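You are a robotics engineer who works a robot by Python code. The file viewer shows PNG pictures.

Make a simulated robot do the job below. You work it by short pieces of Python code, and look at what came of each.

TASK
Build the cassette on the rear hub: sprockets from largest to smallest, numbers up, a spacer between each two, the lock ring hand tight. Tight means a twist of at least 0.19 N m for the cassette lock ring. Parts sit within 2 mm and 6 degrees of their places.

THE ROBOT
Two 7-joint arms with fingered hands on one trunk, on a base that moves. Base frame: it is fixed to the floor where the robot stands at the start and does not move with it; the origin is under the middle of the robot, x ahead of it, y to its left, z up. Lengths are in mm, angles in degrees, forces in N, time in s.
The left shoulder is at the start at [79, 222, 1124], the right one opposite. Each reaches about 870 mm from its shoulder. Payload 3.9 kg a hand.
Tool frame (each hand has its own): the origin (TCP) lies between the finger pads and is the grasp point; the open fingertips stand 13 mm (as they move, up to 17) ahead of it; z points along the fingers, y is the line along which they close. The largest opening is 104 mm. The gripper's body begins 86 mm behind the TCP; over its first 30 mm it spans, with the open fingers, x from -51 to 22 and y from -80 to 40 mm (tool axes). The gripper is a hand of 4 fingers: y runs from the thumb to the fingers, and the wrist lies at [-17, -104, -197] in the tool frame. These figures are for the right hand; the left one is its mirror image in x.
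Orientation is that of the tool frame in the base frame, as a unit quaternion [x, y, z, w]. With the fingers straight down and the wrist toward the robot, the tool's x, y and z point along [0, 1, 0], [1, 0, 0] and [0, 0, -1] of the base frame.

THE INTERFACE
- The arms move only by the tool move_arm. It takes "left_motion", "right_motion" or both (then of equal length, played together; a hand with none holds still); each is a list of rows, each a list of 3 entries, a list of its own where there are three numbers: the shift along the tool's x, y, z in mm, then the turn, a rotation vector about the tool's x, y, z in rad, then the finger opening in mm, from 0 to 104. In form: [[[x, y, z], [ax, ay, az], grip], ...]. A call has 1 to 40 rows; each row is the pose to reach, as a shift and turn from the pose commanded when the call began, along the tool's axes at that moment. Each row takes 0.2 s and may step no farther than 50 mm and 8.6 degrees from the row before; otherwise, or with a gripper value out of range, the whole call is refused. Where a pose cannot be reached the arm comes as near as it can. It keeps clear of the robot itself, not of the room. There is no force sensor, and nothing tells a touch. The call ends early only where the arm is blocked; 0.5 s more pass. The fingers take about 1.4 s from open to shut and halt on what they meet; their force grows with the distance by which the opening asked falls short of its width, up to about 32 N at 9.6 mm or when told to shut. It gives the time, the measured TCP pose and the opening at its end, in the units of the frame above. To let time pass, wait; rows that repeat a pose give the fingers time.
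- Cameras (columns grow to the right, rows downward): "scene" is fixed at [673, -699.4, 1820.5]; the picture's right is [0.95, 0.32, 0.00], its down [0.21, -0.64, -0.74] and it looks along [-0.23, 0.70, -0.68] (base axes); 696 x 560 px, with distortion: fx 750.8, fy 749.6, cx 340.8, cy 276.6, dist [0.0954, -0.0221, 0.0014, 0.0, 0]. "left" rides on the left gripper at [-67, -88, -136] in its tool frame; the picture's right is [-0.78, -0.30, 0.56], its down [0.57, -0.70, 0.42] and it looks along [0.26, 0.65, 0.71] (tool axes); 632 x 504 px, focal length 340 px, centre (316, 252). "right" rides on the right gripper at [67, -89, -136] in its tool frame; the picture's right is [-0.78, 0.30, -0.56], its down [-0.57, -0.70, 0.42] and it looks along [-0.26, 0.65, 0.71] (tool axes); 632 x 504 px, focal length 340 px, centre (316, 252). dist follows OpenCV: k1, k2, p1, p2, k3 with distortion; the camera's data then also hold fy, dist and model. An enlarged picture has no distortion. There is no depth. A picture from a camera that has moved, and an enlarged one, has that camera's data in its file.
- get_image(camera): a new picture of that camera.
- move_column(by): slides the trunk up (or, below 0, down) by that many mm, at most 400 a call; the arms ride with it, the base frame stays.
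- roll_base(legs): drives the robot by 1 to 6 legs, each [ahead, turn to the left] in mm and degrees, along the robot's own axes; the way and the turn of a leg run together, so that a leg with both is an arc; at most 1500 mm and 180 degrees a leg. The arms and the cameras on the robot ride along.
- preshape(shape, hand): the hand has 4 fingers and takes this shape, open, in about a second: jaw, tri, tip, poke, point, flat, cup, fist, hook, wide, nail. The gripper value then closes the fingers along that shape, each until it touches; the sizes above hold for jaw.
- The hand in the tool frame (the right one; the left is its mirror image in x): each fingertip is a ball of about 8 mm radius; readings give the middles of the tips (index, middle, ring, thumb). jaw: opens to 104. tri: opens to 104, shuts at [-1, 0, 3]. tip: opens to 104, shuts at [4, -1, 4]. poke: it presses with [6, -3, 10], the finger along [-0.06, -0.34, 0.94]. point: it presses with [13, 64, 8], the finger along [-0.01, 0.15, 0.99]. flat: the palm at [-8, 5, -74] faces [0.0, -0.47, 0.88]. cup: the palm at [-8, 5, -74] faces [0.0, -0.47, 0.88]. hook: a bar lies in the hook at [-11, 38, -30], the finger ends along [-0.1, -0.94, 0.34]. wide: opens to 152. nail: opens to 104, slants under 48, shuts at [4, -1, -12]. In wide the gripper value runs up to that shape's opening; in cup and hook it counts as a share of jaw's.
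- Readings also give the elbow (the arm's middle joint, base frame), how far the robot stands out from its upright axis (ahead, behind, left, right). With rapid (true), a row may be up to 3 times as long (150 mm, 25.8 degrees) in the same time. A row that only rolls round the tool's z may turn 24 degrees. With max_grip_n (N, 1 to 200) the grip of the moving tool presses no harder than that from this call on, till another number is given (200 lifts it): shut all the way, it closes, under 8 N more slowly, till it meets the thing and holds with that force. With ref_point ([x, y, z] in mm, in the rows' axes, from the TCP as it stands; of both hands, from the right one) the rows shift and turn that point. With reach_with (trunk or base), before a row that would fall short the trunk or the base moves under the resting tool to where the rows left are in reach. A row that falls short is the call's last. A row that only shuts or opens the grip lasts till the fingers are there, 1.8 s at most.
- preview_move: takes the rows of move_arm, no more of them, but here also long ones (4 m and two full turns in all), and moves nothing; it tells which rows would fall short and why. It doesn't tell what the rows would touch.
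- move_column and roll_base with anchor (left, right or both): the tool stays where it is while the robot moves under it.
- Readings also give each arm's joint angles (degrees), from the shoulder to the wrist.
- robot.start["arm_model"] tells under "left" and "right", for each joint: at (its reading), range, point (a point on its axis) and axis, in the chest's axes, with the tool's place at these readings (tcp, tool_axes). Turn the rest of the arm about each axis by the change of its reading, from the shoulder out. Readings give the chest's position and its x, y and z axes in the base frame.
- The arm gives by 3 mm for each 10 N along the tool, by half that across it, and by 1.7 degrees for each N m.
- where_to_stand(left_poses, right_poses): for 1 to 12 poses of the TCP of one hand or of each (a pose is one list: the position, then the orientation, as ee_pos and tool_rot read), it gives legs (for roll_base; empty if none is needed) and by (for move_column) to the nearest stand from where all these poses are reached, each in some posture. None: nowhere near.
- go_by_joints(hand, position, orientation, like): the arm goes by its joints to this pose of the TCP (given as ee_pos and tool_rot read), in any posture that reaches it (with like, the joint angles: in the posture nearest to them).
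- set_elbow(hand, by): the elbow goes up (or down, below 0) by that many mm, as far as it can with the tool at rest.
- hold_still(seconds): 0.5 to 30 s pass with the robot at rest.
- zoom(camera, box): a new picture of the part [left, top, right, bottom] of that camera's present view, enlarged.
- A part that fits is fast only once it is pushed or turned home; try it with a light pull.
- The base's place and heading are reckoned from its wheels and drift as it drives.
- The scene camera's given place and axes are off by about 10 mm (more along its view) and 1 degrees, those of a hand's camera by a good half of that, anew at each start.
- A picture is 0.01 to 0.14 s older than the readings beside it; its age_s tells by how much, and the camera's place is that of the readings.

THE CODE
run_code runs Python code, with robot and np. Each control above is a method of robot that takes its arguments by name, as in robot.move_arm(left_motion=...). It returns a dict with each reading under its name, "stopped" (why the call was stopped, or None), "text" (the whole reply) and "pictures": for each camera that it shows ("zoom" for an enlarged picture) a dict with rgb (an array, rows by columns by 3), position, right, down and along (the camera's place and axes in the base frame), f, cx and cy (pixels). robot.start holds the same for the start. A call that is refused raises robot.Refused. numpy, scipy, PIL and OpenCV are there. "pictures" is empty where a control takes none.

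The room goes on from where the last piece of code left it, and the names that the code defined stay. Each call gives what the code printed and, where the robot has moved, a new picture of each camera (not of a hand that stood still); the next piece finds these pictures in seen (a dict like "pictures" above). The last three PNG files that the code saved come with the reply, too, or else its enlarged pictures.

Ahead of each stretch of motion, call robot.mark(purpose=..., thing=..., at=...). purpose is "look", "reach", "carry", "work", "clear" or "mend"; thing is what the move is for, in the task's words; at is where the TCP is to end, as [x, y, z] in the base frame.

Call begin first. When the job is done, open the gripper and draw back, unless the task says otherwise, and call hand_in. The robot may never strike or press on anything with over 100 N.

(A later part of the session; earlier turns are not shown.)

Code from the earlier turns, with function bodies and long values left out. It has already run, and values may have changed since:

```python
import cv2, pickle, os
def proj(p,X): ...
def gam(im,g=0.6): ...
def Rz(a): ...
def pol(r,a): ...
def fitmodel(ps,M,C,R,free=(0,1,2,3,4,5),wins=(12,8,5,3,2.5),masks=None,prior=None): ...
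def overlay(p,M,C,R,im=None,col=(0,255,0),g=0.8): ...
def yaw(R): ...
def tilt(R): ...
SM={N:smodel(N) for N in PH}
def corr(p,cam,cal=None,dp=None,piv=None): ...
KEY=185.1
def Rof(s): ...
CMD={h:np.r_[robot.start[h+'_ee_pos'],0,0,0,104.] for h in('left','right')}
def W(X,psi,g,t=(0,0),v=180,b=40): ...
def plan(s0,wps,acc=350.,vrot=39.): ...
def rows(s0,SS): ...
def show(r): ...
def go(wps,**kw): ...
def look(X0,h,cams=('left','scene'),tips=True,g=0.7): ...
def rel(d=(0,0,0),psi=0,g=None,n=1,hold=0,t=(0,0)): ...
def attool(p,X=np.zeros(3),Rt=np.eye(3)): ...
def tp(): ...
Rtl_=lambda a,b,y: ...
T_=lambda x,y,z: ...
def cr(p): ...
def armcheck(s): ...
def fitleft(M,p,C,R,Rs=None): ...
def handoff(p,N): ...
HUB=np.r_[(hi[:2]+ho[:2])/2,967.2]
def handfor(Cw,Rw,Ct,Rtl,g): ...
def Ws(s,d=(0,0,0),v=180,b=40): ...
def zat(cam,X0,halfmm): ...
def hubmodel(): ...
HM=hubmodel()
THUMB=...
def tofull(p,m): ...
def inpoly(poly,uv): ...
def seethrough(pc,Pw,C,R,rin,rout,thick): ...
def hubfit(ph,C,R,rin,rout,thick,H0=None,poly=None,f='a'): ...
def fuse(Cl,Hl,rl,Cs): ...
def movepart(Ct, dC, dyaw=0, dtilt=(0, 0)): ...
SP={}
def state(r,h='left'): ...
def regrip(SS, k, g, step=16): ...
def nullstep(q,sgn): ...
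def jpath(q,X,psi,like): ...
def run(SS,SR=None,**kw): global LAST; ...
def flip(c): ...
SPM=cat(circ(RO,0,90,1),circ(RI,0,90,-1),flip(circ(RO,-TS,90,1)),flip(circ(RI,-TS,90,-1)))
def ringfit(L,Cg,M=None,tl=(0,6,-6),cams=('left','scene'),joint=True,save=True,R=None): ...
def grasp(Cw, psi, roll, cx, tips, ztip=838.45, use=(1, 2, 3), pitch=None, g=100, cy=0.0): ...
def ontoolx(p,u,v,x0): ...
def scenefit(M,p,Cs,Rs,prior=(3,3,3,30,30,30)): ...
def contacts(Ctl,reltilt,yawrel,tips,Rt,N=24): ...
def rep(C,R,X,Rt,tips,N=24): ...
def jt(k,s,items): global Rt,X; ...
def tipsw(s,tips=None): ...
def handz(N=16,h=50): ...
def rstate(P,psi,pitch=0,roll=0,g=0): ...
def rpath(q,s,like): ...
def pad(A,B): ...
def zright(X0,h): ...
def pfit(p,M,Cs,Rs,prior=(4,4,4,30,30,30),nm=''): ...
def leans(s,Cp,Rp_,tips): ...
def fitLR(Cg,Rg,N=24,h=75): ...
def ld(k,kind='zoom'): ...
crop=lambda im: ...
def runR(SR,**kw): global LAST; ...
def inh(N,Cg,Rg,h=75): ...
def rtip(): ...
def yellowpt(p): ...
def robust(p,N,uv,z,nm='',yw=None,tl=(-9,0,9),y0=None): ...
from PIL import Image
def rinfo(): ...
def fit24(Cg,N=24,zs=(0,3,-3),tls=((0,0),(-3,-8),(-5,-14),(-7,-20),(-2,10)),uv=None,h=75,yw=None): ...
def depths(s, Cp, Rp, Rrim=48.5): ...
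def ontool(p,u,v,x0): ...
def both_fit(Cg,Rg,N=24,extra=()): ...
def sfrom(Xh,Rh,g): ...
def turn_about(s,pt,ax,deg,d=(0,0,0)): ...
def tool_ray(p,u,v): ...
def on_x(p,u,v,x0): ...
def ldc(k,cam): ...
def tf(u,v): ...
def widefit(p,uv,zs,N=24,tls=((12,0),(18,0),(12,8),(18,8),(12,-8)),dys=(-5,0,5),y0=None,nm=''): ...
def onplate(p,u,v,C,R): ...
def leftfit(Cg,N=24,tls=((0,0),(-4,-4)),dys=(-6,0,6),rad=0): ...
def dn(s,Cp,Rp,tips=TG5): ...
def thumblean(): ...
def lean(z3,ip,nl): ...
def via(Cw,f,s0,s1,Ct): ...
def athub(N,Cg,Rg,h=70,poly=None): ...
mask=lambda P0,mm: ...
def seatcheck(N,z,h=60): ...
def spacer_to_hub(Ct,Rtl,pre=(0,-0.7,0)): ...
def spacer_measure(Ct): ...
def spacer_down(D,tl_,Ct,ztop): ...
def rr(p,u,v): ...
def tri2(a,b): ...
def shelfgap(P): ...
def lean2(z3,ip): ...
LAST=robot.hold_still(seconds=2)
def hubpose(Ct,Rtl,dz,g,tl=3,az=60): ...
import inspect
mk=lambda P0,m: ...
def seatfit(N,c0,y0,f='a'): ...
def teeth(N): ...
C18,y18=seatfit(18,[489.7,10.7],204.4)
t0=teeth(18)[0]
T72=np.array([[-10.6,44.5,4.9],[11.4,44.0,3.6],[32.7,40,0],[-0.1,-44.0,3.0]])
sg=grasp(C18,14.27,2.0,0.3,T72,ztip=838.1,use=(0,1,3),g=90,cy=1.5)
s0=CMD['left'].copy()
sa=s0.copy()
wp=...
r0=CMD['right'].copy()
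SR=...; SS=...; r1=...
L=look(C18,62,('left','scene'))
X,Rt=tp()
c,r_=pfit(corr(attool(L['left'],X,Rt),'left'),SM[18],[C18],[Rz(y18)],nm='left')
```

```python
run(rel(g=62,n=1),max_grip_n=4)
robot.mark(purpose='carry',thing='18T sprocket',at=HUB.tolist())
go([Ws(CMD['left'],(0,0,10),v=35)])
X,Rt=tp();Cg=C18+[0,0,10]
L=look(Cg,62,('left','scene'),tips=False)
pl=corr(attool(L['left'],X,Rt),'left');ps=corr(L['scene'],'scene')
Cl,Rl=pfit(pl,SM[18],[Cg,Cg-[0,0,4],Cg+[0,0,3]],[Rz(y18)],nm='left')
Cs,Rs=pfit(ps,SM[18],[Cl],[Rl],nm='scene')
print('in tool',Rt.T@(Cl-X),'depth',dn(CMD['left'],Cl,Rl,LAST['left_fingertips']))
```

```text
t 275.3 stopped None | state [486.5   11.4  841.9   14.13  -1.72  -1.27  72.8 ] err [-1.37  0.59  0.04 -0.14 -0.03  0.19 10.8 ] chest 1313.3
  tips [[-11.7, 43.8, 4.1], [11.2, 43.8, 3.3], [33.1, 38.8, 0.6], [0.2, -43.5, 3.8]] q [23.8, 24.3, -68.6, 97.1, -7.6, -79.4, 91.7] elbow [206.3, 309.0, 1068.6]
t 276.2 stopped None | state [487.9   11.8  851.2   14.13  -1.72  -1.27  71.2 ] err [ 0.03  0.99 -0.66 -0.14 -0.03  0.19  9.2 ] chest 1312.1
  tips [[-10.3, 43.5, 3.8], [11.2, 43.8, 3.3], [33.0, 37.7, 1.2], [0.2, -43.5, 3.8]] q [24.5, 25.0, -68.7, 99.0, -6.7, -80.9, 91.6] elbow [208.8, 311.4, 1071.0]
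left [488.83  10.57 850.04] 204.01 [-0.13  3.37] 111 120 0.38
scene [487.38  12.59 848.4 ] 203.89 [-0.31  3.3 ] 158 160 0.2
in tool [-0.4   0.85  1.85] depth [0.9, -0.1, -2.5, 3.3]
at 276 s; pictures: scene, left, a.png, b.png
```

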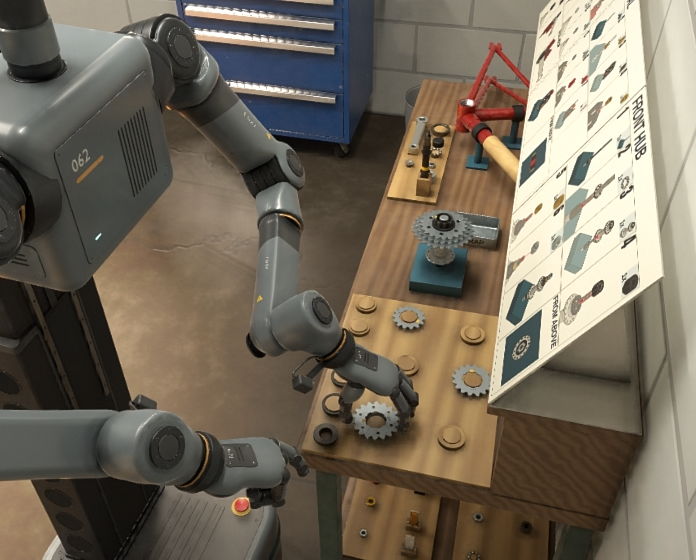

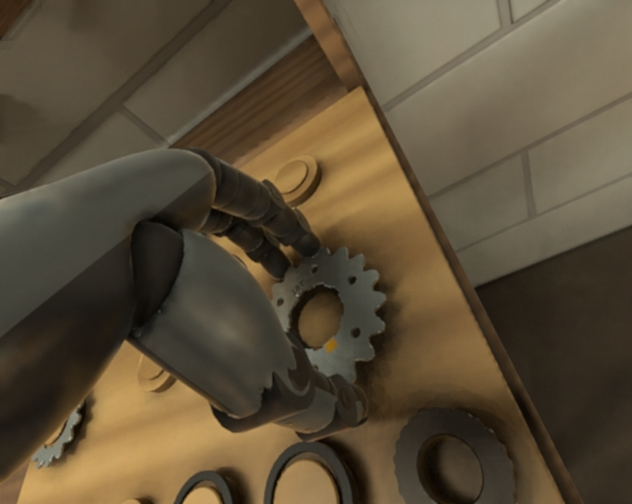

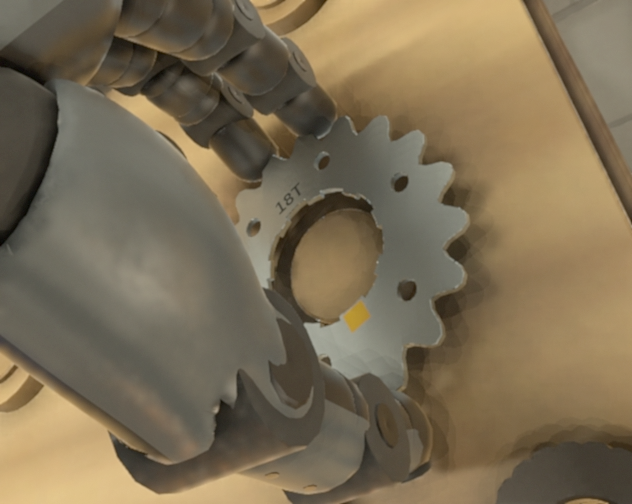

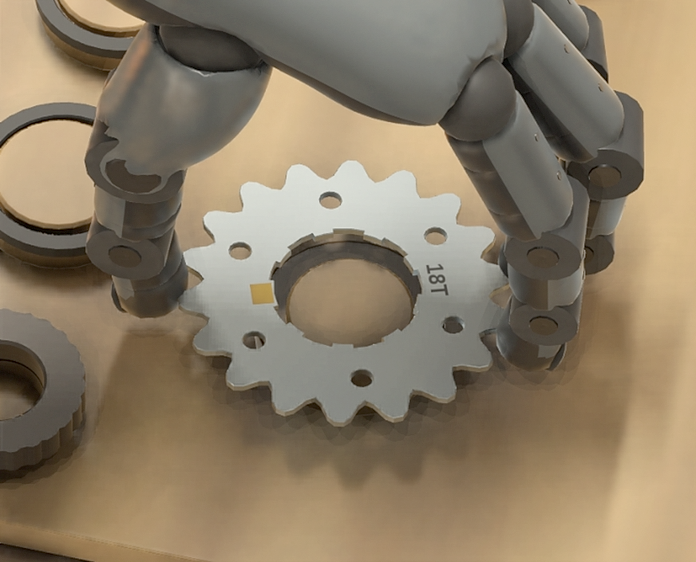

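```python
a=zat('left',Cl,62);pl=corr(attool(a,X,Rt),'left')
Cl2,Rl2=pfit(pl,SM[18],[Cl],[Rl],nm='left')
print('in tool',Rt.T@(Cl2-X),'depth',dn(CMD['left'],Cl2,Rl2,LAST['left_fingertips']),a.get('age_s'))
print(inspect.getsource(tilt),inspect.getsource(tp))
```

```text
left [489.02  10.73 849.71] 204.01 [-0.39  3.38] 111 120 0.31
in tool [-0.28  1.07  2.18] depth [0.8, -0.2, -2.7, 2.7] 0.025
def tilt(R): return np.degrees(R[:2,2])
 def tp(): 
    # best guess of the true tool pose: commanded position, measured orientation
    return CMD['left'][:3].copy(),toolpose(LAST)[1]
at 276 s; pictures: 912_zoom.png
```

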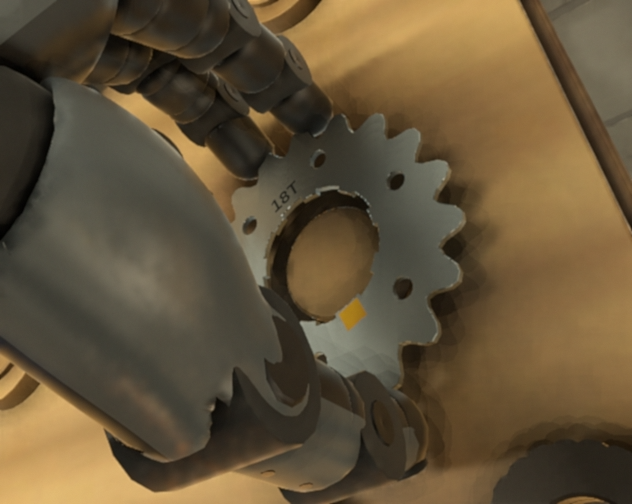

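```python
LAST=robot.hold_still(seconds=0.7);show(LAST)
a=zat('left',Cl,62);pl=corr(attool(a,X,Rt),'left')
Cl3,Rl3=pfit(pl,SM[18],[Cl2,Cl2-[0,0,4]],[Rl],nm='left')
print('in tool',Rt.T@(Cl3-X),'depth',dn(CMD['left'],Cl3,Rl3,LAST['left_fingertips']))
```

```text
t 276.9 stopped None | state [487.9   11.4  851.4   14.13  -1.72  -1.27  71.2 ] err [ 0.03  0.59 -0.46 -0.14 -0.03  0.19  9.2 ] chest 1312.1
  tips [[-10.3, 43.5, 3.8], [11.2, 43.8, 3.3], [33.0, 37.7, 1.2], [0.2, -43.5, 3.8]] q [24.6, 25.0, -68.7, 99.0, -6.7, -80.9, 91.6] elbow [208.8, 311.4, 1071.0]
left [488.99  10.72 849.75] 204.02 [-0.35  3.4 ] 110 121 0.32
in tool [-0.28  1.04  2.14] depth [0.8, -0.2, -2.7, 2.8]
at 277 s; pictures: scene, 914_zoom.png
```

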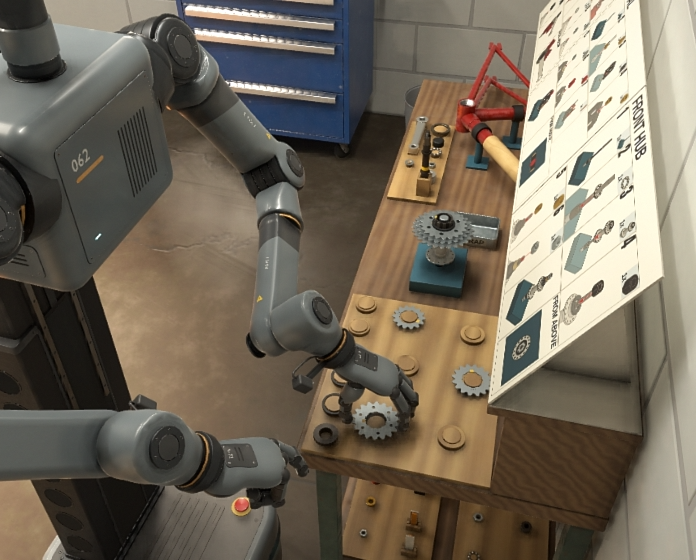

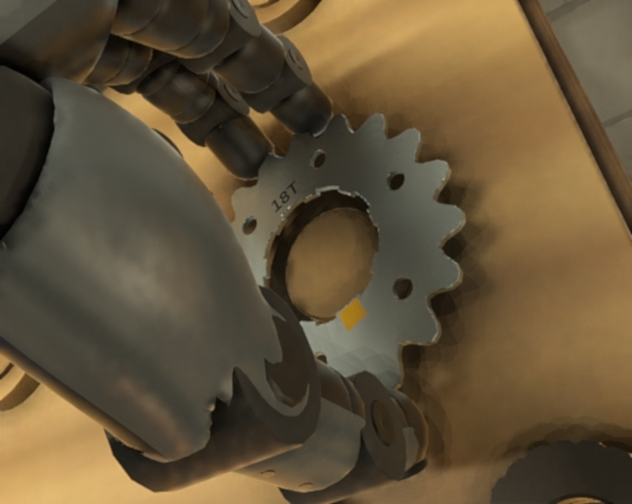

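```python
Ct=Rt.T@(Cl3-X);Rtl=Rt.T@Rl3
sh,Rw=hubpose(Ct,Rtl,7.5,62,tl=0);print(sh)
s0=CMD['left'].copy()
wp=[Ws(s0,(0,6,26),v=90,b=18),dict(s=via([497,290,992],0.8,s0,sh,Ct),v=170,b=45),Ws(sh,(0,0,20),v=130,b=12),Ws(sh,v=45)]
SS=plan(s0,wp,acc=250);print(len(SS));print(SS[:,:4].round(0).tolist())
robot.mark(purpose='carry',thing='18T sprocket',at=sh[:3].tolist())
run(SS)
X,Rt=tp();L,Cl,Rl,Cs,Rs=athub(18,X+Rt@Ct,Rt@Rtl,55)
```

```text
[500.89 409.2  976.82  -4.85   1.3   -1.42  62.  ]
18
[[488.0, 12.0, 857.0, 14.0], [488.0, 17.0, 871.0, 14.0], [488.0, 37.0, 886.0, 13.0], [489.0, 67.0, 899.0, 11.0], [490.0, 98.0, 912.0, 10.0], [491.0, 129.0, 925.0, 8.0], [492.0, 159.0, 938.0, 6.0], [493.0, 190.0, 952.0, 5.0], [494.0, 221.0, 965.0, 3.0], [495.0, 252.0, 978.0, 1.0], [496.0, 282.0, 988.0, -0.0], [497.0, 311.0, 993.0, -2.0], [498.0, 337.0, 995.0, -3.0], [499.0, 363.0, 996.0, -3.0], [500.0, 388.0, 996.0, -4.0], [501.0, 407.0, 993.0, -5.0], [501.0, 409.0, 982.0, -5.0], [501.0, 409.0, 977.0, -5.0]]
t 281.0 stopped None | state [500.4  410.3  976.4   -4.62   1.17  -1.26  71.2 ] err [-0.49  1.1  -0.42  0.23 -0.13  0.15  9.2 ] chest 1311.6
  tips [[-10.3, 43.5, 3.8], [11.0, 43.0, 2.9], [33.4, 37.2, 0.6], [0.2, -43.5, 3.8]] q [-1.7, 97.6, -33.0, 118.9, 40.3, -26.2, 55.2] elbow [92.5, 512.8, 1333.9]
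left [501.83 409.59 974.27] 184.72 [-0.4  -0.57] 108 115 0.23
scene [499.73 411.66 974.87] 184.66 [-0.32 -0.65] 147 153 0.17
  in tool [0.41 0.85 2.58] rel tilt [0.66 0.81] depth/r [(0.7, 44.0), (-0.4, 43.5), (-2.9, 49.0), (1.8, 44.3)]
at 281 s; pictures: scene, left, a.png, b.png
```

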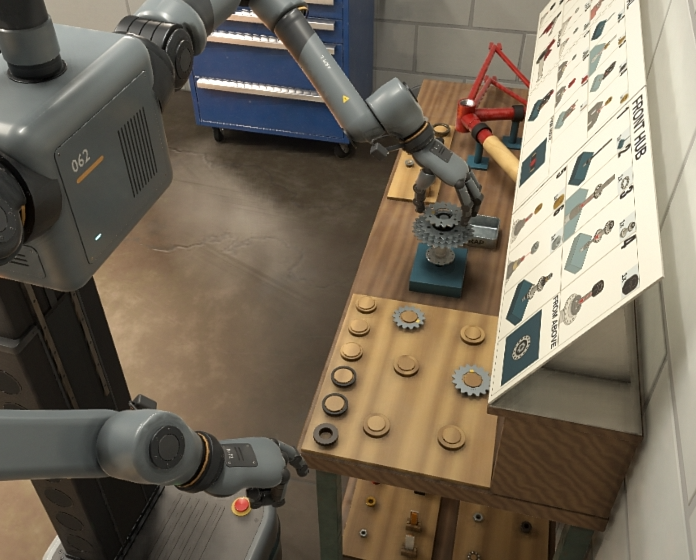

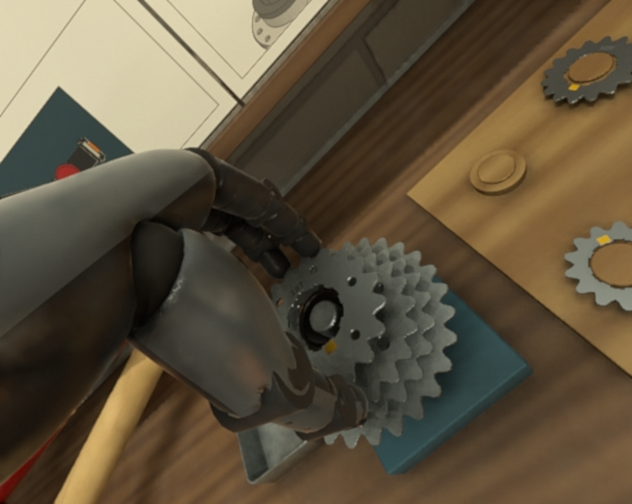

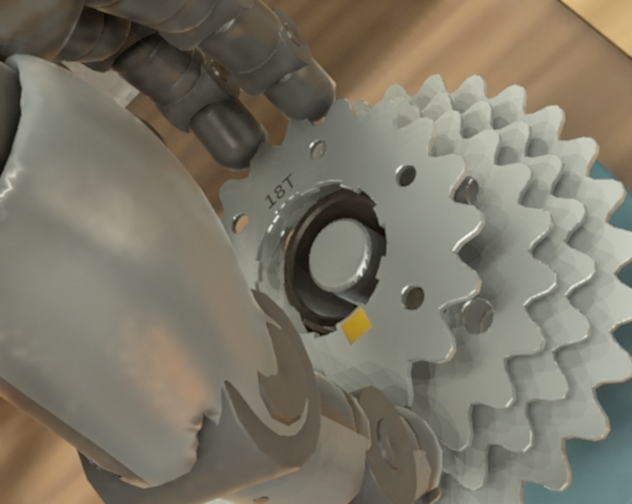

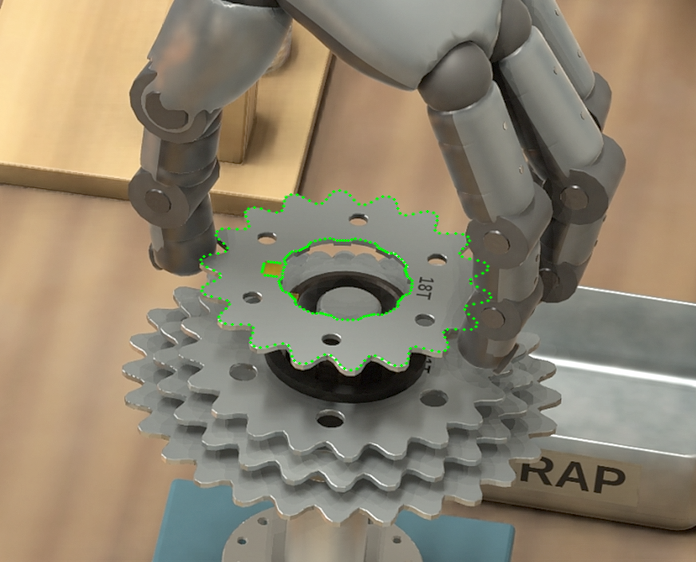

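```python
ph=zat('left',HUB+[0,0,3],30)
def hubfit2(ph,C,R,rin,rout,thick,poly=None):
    X,Rt=tp();pl=corr(attool(ph,X,Rt),'left');poly=THUMB if poly is None else poly;best=None
    for o in [(0,0)]+[pol(2,60*k) for k in range(6)]:
        H=HUB+[o[0],o[1],0]
        for wins in((12,8),(5,3,2)):
            mask=lambda P0,m: seethrough(pl,H+P0@Rz(KEY).T,C,R,rin,rout,thick)&~inpoly(poly,tofull(pl,m))
            H,_,i=fitmodel([pl],HM,H,Rz(KEY),free=(0,1),wins=wins,masks=[mask])
        if best is None or i['inl']>best[1]['inl']: best=(H,i)
    H,i=best;im=gam(ph['rgb'],0.55);_,Q,m,nn=i['D'][0]
    for u in proj(pl,H+Q@Rz(KEY).T): cv2.circle(im,(int(u[0]*16),int(u[1]*16)),20,(255,0,0),-1,cv2.LINE_AA,4)
    Image.fromarray(im).save('a.png');print('hub seen',H,i['inl'],i['n'],i['med'])
    return H,(H-pl['position'])/np.linalg.norm(H-pl['position'])
Hl,rl=hubfit2(ph,Cl,Rl,16.6,39,2.0);D=fuse(Cl,Hl,rl,Cs);print(D)
```

```text
hub seen [502.76 407.2  967.2 ] 83 87 0.17
offset: left only [-0.93  2.39  7.07] fused [-1.98  1.77  8.57] [-2.05  1.7   8.5 ]
[-2.02  1.74  8.54]
at 281 s; pictures: a.png
```

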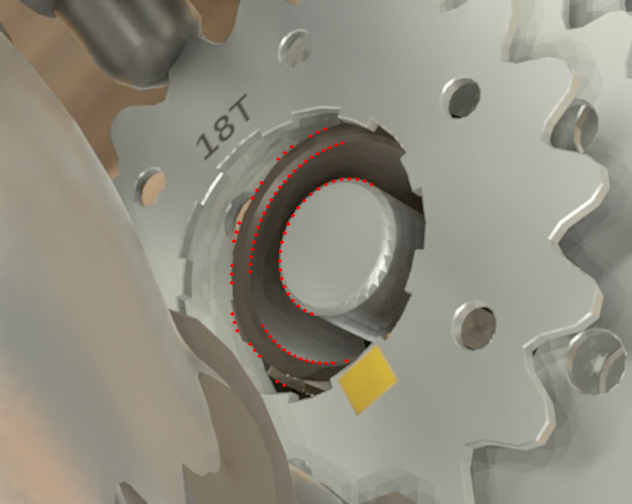

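```python
Ct=Rt.T@(Cl-X);Rtl=Rt.T@Rl
s1=movepart(Ct,[-D[0],-D[1],-4.5],dyaw=0.4,dtilt=(-0.35,-0.6))
go([Ws(s1,v=16)])
X,Rt=tp();L,Cl,Rl,Cs,Rs=athub(18,X+Rt@Ct,Rt@Rtl,55)
ph=zat('left',HUB+[0,0,3],30);Hl,rl=hubfit2(ph,Cl,Rl,16.6,39,2.0);D=fuse(Cl,Hl,rl,Cs);print(D)
```

```text
t 281.7 stopped None | state [503.4  408.3  970.6   -4.62   0.61  -1.    71.9 ] err [ 0.48  0.82 -1.73 -0.17 -0.09  0.07  9.9 ] chest 1311.6
  tips [[-10.3, 43.5, 3.8], [11.0, 43.0, 2.9], [33.4, 37.2, 0.6], [0.2, -43.5, 3.8]] q [-0.3, 96.3, -33.9, 118.2, 41.8, -26.7, 53.5] elbow [92.9, 512.0, 1328.3]
left [503.9  407.81 969.63] 184.74 [-0.33  0.24] 113 119 0.26
scene [502.34 409.75 970.34] 184.74 [-0.14  0.03] 146 152 0.15
  in tool [0.37 0.9  2.73] rel tilt [0.9 0.6] depth/r [(0.8, 43.9), (-0.4, 43.4), (-3.0, 49.0), (1.5, 44.4)]
hub seen [502.1  407.34 967.2 ] 80 84 0.24
offset: left only [1.8  0.47 2.43] fused [ 0.63 -0.26  4.12] [ 0.57 -0.32  4.06]
[ 0.6  -0.29  4.09]
at 282 s; pictures: scene, left, b.png, a.png
```

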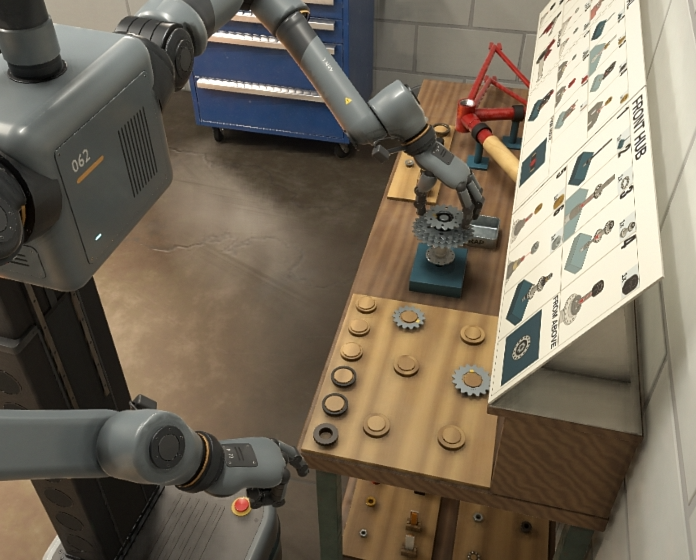

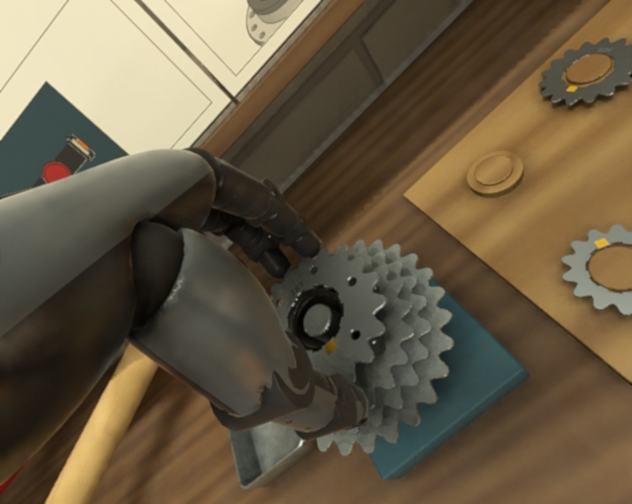

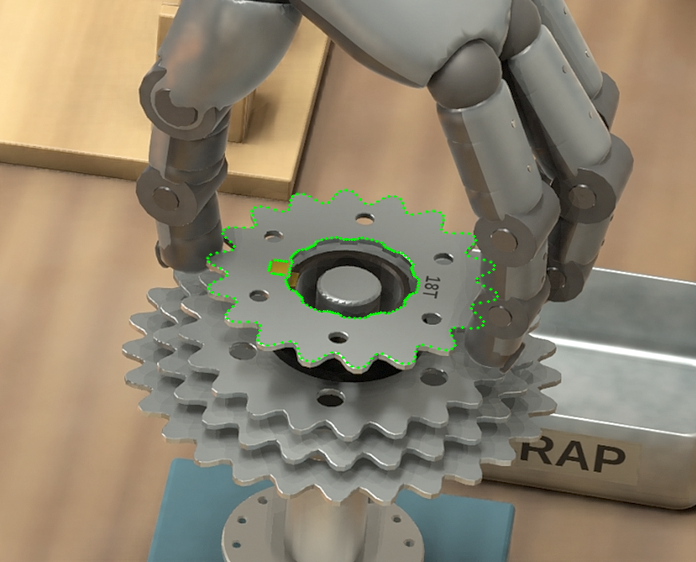

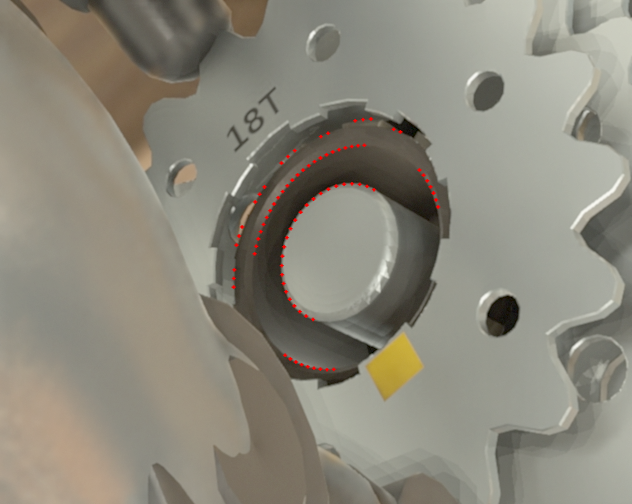

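```python
Ct=Rt.T@(Cl-X);Rtl=Rt.T@Rl
s1=movepart(Ct,[-0.55,0.27,-1.2],dyaw=0.3);s2=s1.copy();s2[2]-=8.2
go([Ws(s1,v=10,b=0.5),Ws(s2,v=13)])
X,Rt=tp();print('expected',X+Rt@Ct);L,Cl,Rl,Cs,Rs=athub(18,X+Rt@Ct,Rt@Rtl,55)
```

```text
t 282.8 stopped None | state [502.1  407.7  963.1   -4.05   0.7   -0.92  71.9 ] err [-0.27 -0.05  0.17  0.1   0.    0.15  9.9 ] chest 1311.6
  tips [[-10.3, 43.5, 3.8], [11.0, 43.0, 2.9], [33.4, 37.2, 0.6], [0.2, -43.5, 3.8]] q [-0.4, 94.2, -34.3, 117.3, 39.9, -27.4, 53.9] elbow [92.6, 514.8, 1317.4]
expected [503.34 408.09 960.23]
left [502.9  408.07 960.42] 185.32 [-0.12  0.14] 102 109 0.23
scene [502.24 408.1  962.63] 185.21 [-0.09  0.2 ] 141 148 0.14
  in tool [0.32 0.46 2.53] rel tilt [0.89 0.74] depth/r [(0.9, 44.3), (-0.3, 43.9), (-2.9, 49.4), (1.8, 43.9)]
at 283 s; pictures: scene, left, a.png, b.png
```

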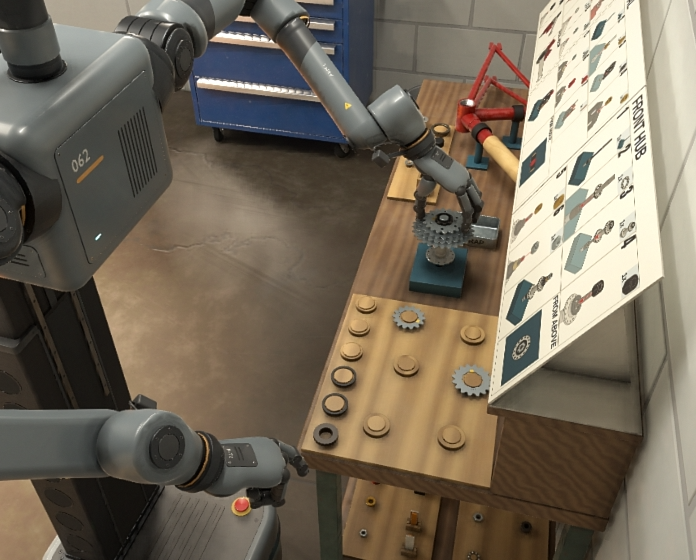

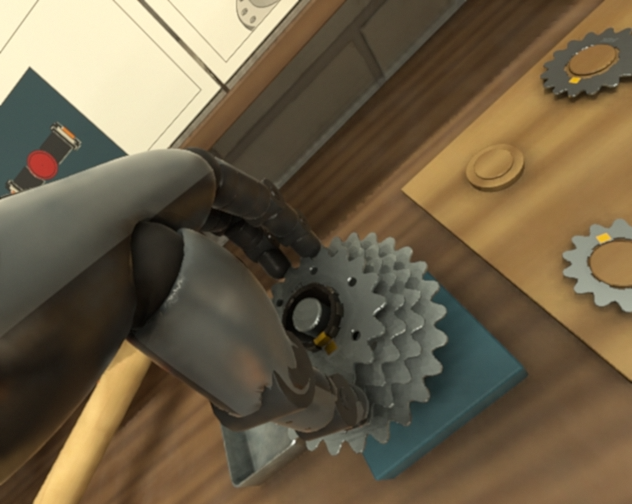

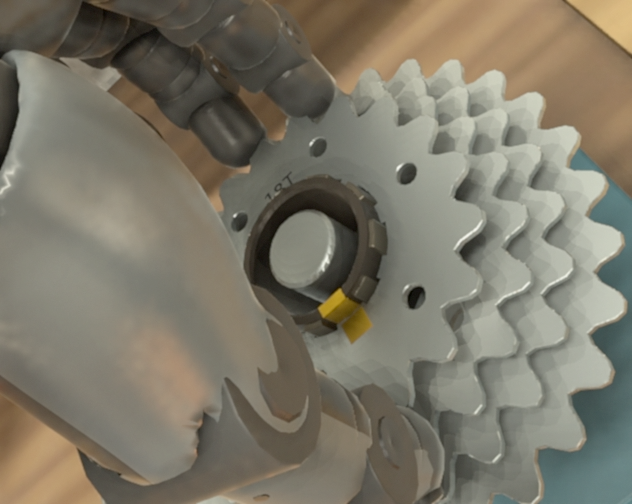

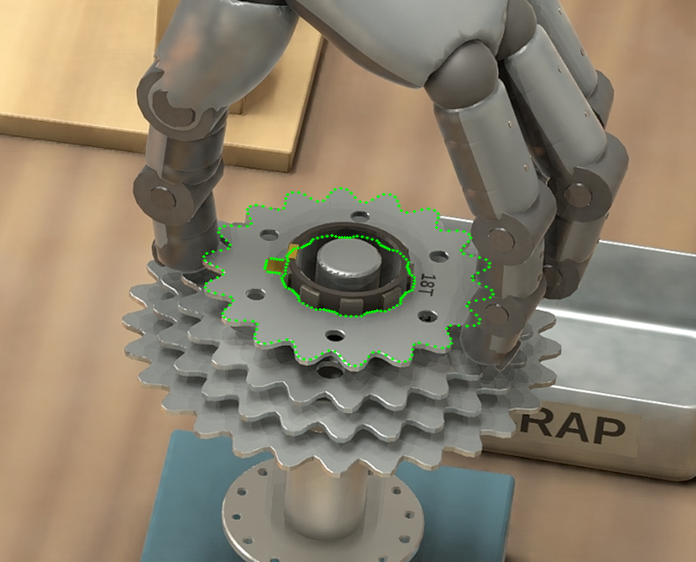

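```python
robot.mark(purpose='clear',thing='18T sprocket',at=CMD['left'][:3].tolist())
run(rel(g=86,n=1))
seatcheck(18,957.5)
ps=corr(zat('scene',SP[2],32),'scene');c,r_,i=fitmodel([ps],SPM,SP[2].copy(),np.eye(3),free=(0,1),wins=(8,5,3));print(SP[2],c,i['inl'],i['n'])
```

```text
t 284.0 stopped None | state [502.2  407.5  963.2   -4.05   0.7   -0.92  86.1 ] err [-0.17 -0.25  0.27  0.1   0.    0.15  0.1 ] chest 1311.6
  tips [[-10.5, 51.1, 4.2], [11.7, 51.1, 3.1], [34.4, 50.5, 0.8], [0.1, -51.5, 3.6]] q [-0.4, 94.2, -34.2, 117.3, 39.9, -27.4, 53.9] elbow [92.6, 514.8, 1317.4]
18 seat [501.95 408.88 957.51] yaw 185.8 tilt [-0.22  0.01] 132 142 0.53
[408.21  88.75 842.1 ] [408.33  89.21 842.1 ] 150 184
at 284 s; pictures: scene, left, b.png
```

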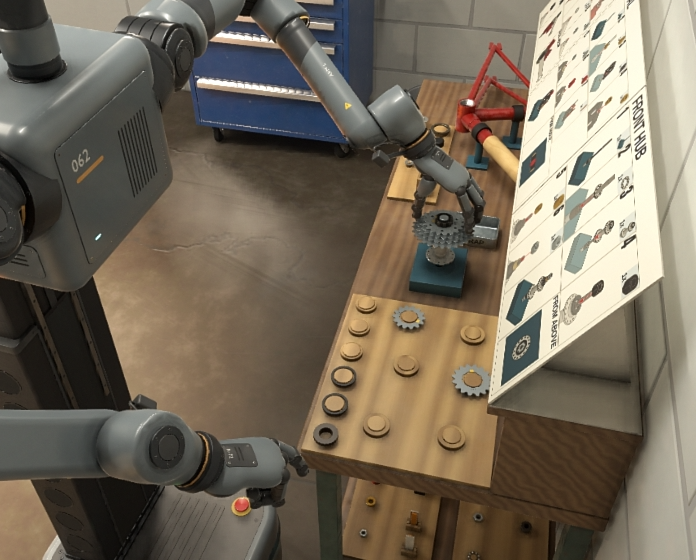

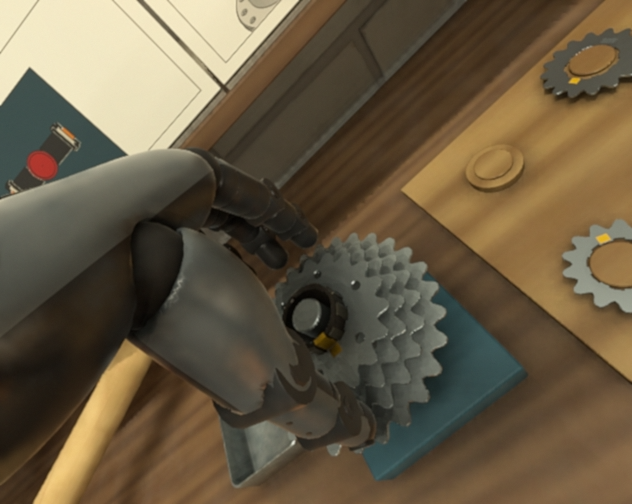

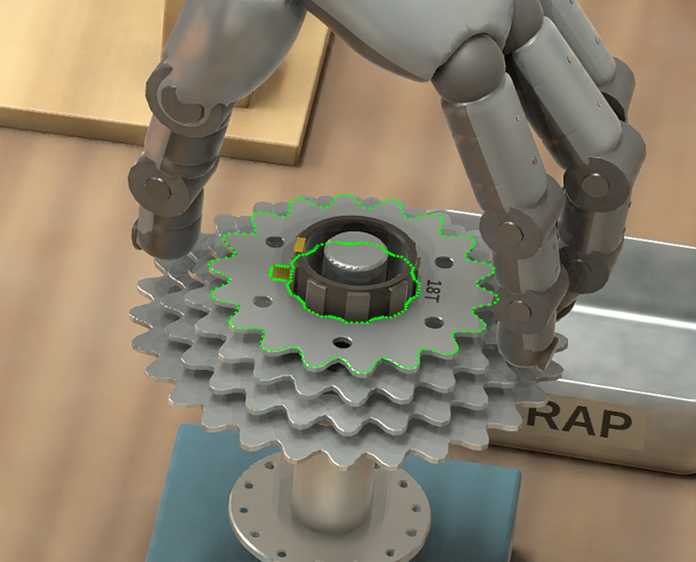

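```python
def fetch_spacer(P,z=843.4):
    s0=CMD['left'].copy();g0=s0[6]
    sg=np.r_[P[0],P[1]-0.9,z,0,0,0,56]
    sa=s0.copy();sa[2]=max(s0[2]+30,997)
    wp=[Ws(sa,v=120,b=15),W([465,325,992],s0[3]*0.4,g0,v=200,b=40),Ws(sg,(4,18,62),v=200,b=35),Ws(sg,(0,0,18),v=130,b=10),Ws(sg,v=60)]
    SS=plan(s0,wp);SS[:,6]=g0;SS=regrip(SS,5,56);SS=np.r_[SS,SS[-1:]]
    robot.mark(purpose='reach',thing='spacer',at=sg[:3].tolist())
    run(SS)
    run(rel(g=31,n=1),max_grip_n=5)
    robot.mark(purpose='carry',thing='spacer',at=HUB.tolist())
    go([Ws(CMD['left'],(0,0,12),v=40)])
    X,Rt=tp();Cg=X+Rt@np.array([0.9,0.2,0.3])
    L=look(Cg,32,('left','scene'),tips=False);return ringfit(L,Cg)
out=fetch_spacer(np.array([408.27,89.0,842.1]),843.6)
```

```text
t 287.4 stopped None | state [408.6   87.8  843.1    0.     0.08  -0.08  56.2 ] err [ 0.33 -0.3  -0.5   0.    0.08 -0.08  0.2 ] chest 1312.2
  tips [[-10.2, 34.2, 4.3], [10.7, 34.6, 3.6], [33.7, 36.1, 1.5], [0.0, -38.0, 2.5]] q [9.4, 43.3, -66.6, 117.3, -12.2, -70.2, 79.7] elbow [129.7, 400.6, 1087.8]
t 288.5 stopped None | state [408.5   87.7  843.2    0.     0.08  -0.08  37.4 ] err [ 0.23 -0.4  -0.4   0.    0.08 -0.08  6.4 ] chest 1312.2
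  tips [[-8.7, 26.7, 4.3], [11.1, 25.6, 4.4], [30.6, 20.4, 1.3], [0.0, -27.9, 3.1]] q [9.4, 43.3, -66.6, 117.3, -12.2, -70.2, 79.6] elbow [129.7, 400.6, 1087.8]
t 289.4 stopped None | state [407.    89.1  854.8    0.     0.08  -0.08  36.7 ] err [-1.27  1.   -0.8   0.    0.08 -0.08  5.7 ] chest 1312.2
  tips [[-8.7, 26.7, 4.3], [11.1, 25.6, 4.4], [30.6, 20.4, 1.3], [0.0, -27.9, 3.1]] q [9.4, 43.8, -66.0, 119.4, -11.4, -71.7, 78.8] elbow [130.9, 400.2, 1092.3]
left [407.87  88.75 853.52] tilt [-0.66 -1.09] 97 112 0.39 in tool [ 0.64 -0.4   2.08]
scene [405.85  92.89 848.74] tilt [-0.29 -1.64] 167 176 0.13 in tool [ 4.78 -2.43  6.86]
left+scene [407.39  88.48 854.23] tilt [-0.28 -1.05] 260 285 0.25 in tool [ 0.37 -0.88  1.37]
  depth/r [(-2.9, 29.0), (-3.3, 28.5), (-0.5, 37.0), (-1.6, 27.0)]
at 289 s; pictures: scene, left, a.png, b.png
```

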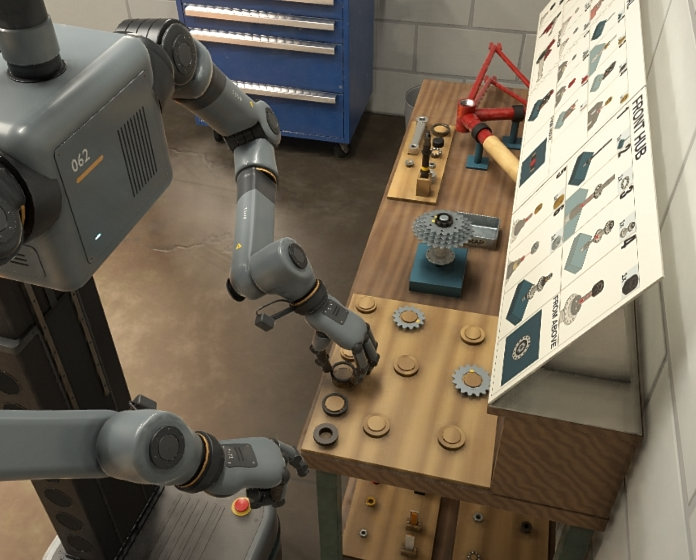

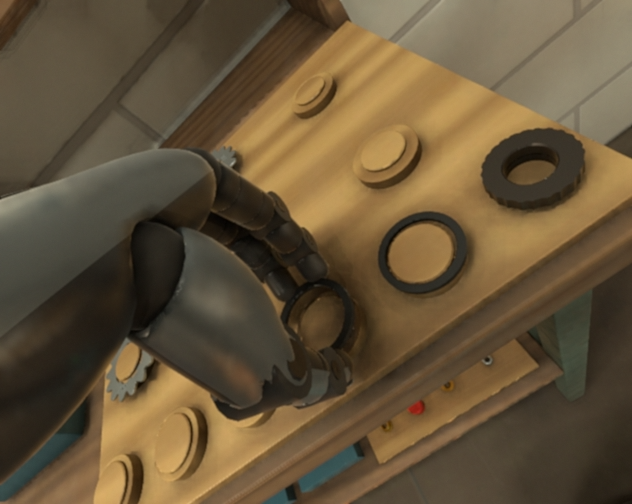

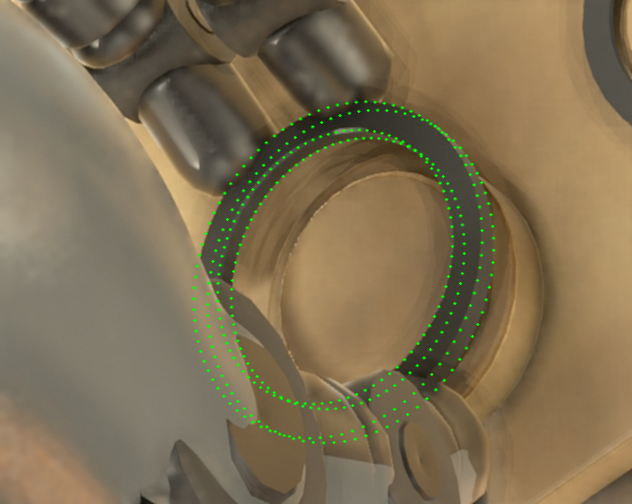

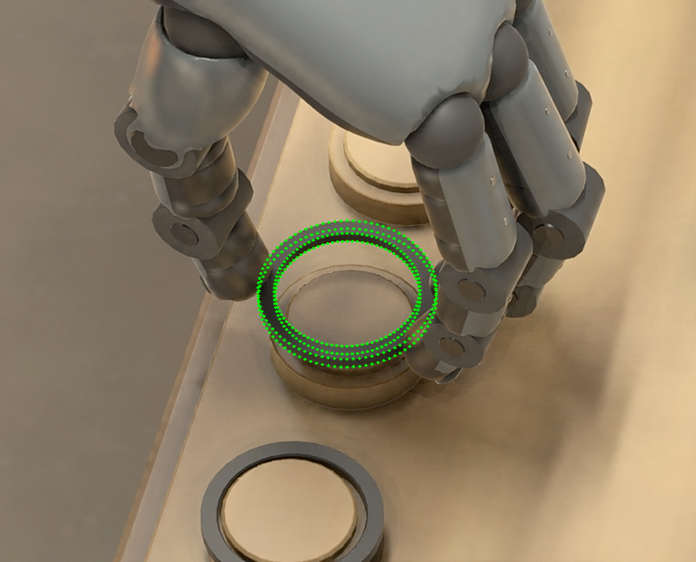

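```python
X,Rt=tp();Ct=np.array([0.4,-0.7,1.0]);Rtl=Rt.T@Rtl_(-0.3,-1.2,0)
D,out,L=spacer_to_hub(Ct,Rtl,pre=(0.5,-0.4,-0.5))
```

```text
t 292.8 stopped None | state [503.3  407.4  975.6   -0.24  -0.73   0.08  36.6 ] err [ 0.14 -0.7   0.4  -0.24  0.39 -0.14  5.6 ] chest 1312.5
  tips [[-8.7, 26.7, 4.3], [11.1, 25.6, 4.4], [30.6, 20.4, 1.3], [0.0, -27.9, 3.1]] q [1.4, 96.7, -35.0, 118.6, 42.3, -29.0, 58.2] elbow [98.9, 512.5, 1330.9]
left [502.27 408.73 973.39] tilt [-0.76 -0.25] 89 100 0.4 in tool [ 0.65 -0.89  1.81]
scene [501.27 413.81 970.91] tilt [-1.06 -0.57] 139 155 0.18 in tool [ 5.76 -1.9   4.23]
left+scene [501.89 408.63 974.32] tilt [-0.85 -1.94] 168 241 0.84 in tool [ 0.54 -1.27  0.88]
  depth/r [(-3.4, 29.5), (-4.4, 28.7), (-2.2, 37.0), (-1.8, 26.7)]
hub seen [501.69 407.43 967.2 ] 63 65 0.2
offset: left only [0.57 1.3  6.19] fused [0.09 0.95 6.99] [-0.04  0.83  6.87]
D [0.02 0.89 6.93]
at 293 s; pictures: scene, left, a.png, b.png, c.png
```

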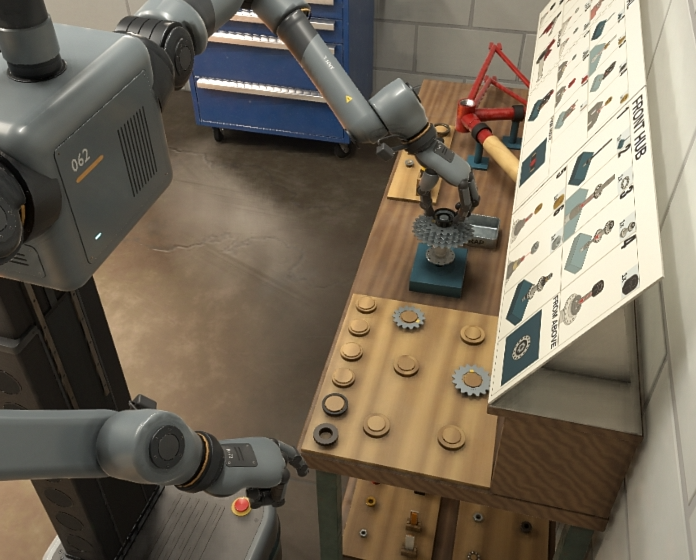

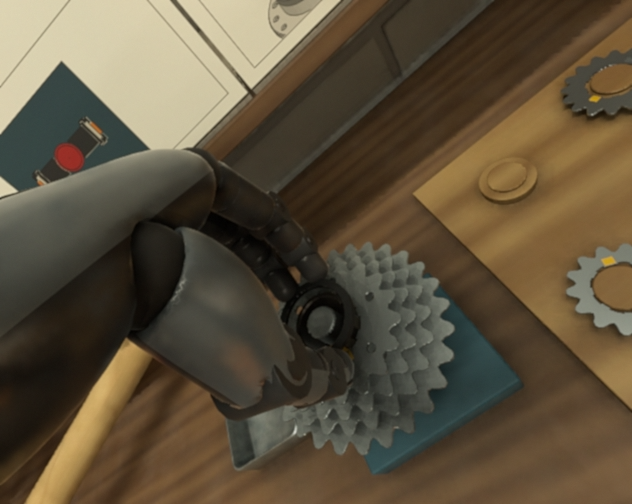

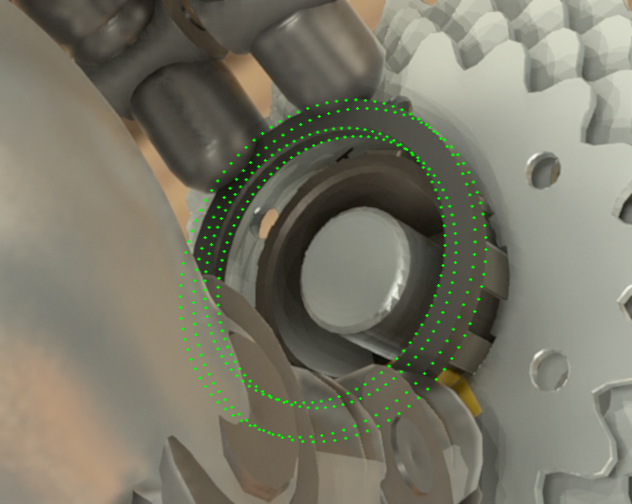

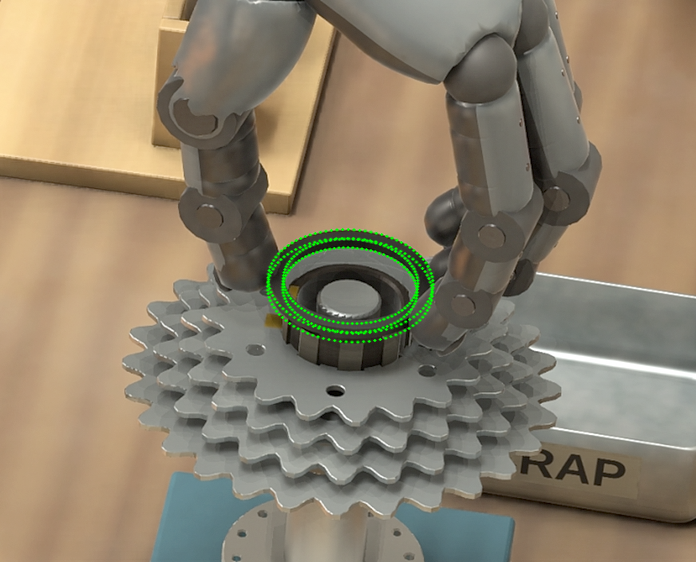

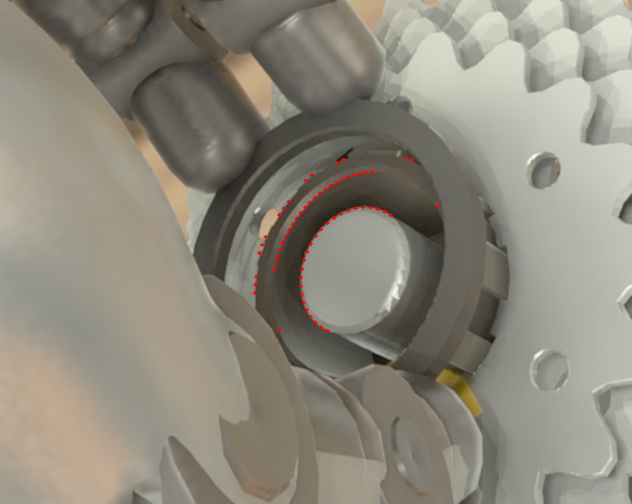

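```python
s1=movepart(Ct,[-D[0],-D[1],-2.3],dtilt=(-0.9,-0.4));s2=s1.copy();s2[2]-=5.2
robot.mark(purpose='carry',thing='spacer',at=s2[:3].tolist())
go([Ws(s1,v=14,b=1),Ws(s2,v=14)])
Cg=CMD['left'][:3]+Rof(CMD['left'])@Ct
L=look(Cg,32,('left','scene'),tips=False);out=ringfit(L,Cg,save=False)
```

```text
t 293.7 stopped None | state [504.1  408.8  968.3   -0.16  -1.62   0.81  36.6 ] err [ 0.95  1.58  0.6  -0.16 -0.1  -0.31  5.6 ] chest 1312.4
  tips [[-8.7, 26.7, 4.3], [11.1, 25.6, 4.4], [30.6, 20.4, 1.3], [0.0, -27.9, 3.1]] q [2.7, 95.1, -36.1, 117.5, 44.2, -29.3, 55.9] elbow [98.9, 515.5, 1325.2]
left [502.58 407.96 966.06] tilt [-1.67 -2.3 ] 69 91 0.66 in tool [ 0.79 -0.55  1.63]
scene [501.43 415.22 961.89] tilt [-0.4  -0.04] 117 150 0.35 in tool [ 8.16 -1.66  5.6 ]
left+scene [502.72 408.15 967.42] tilt [0.14 0.56] 171 228 0.65 in tool [ 0.94 -0.43  0.26]
  depth/r [(-4.2, 28.8), (-4.6, 27.9), (-1.8, 36.2), (-2.5, 27.5)]
at 294 s; pictures: scene, left, a.png, b.png
```

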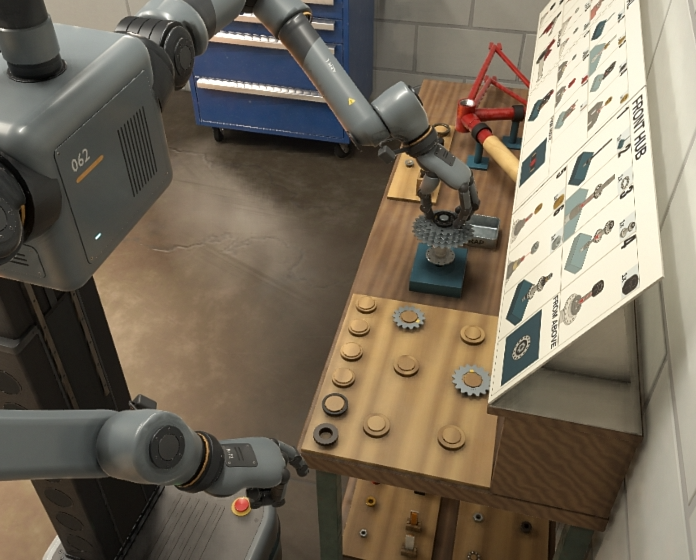

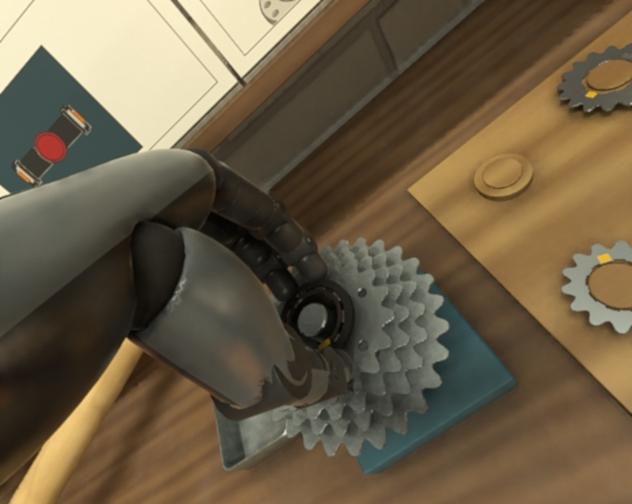

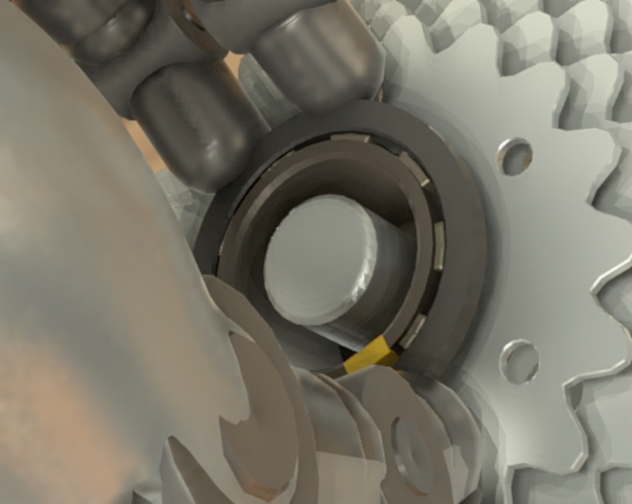

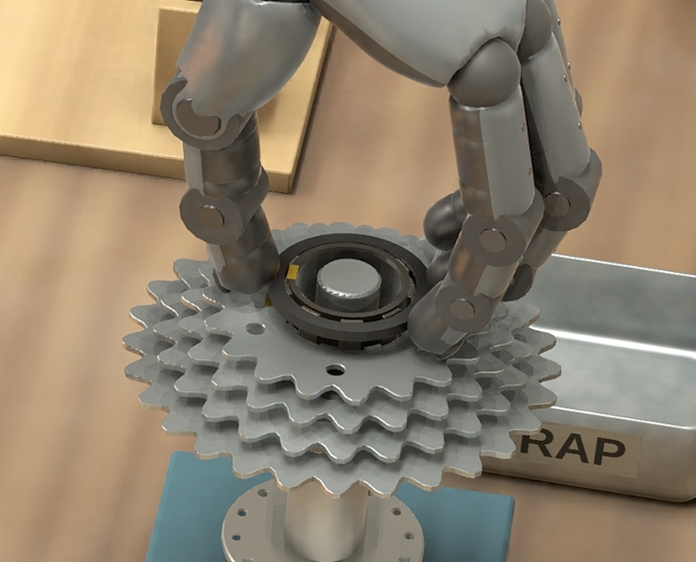

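```python
robot.mark(purpose='clear',thing='spacer',at=CMD['left'][:3].tolist())
run(rel(g=50,n=1))
def spcheck(z):
    L=look(np.r_[HUB[:2],z],32,('left','scene'),tips=False);ps=corr(L['scene'],'scene')
    c,r_,i=fitmodel([ps],SPM,np.r_[HUB[:2],z],np.eye(3),free=(2,3,4),wins=(12,8,5,3));print('spacer',c,tilt(r_),i['inl'],i['n'],i['med'])
    Image.fromarray(overlay(ps,SPM,c,r_,g=0.7)).save('b.png')
spcheck(960.6)
C16,y16=seatfit(16,[617.9,146.8],104.4,'c')
t0=teeth(16)[0];print('psi for thumb in gap',np.sort([((y16+t0+11.25+22.5*k-180+180)%360-180) for k in range(16)]).round(1))
```

```text
t 295.2 stopped None | state [503.9  408.8  968.6   -0.16  -1.62   0.81  51.6 ] err [ 0.75  1.58  0.9  -0.16 -0.1  -0.31  1.6 ] chest 1312.4
  tips [[-10.1, 33.0, 3.5], [11.2, 35.1, 4.3], [32.6, 32.5, 1.3], [-0.7, -34.0, 2.6]] q [2.6, 95.2, -36.1, 117.5, 44.0, -29.3, 56.1] elbow [97.1, 516.0, 1323.5]
spacer [501.95 408.88 961.71] [ 2.56 -2.2 ] 116 160 0.66
16 [618.   148.48 841.  ] 104.21 144 147 0.16
psi for thumb in gap [-165.8 -143.3 -120.8  -98.3  -75.8  -53.3  -30.8   -8.3   14.2   36.7   59.2   81.7  104.2  126.7  149.2  171.7]
at 295 s; pictures: scene, left, a.png, b.png, c.png
```

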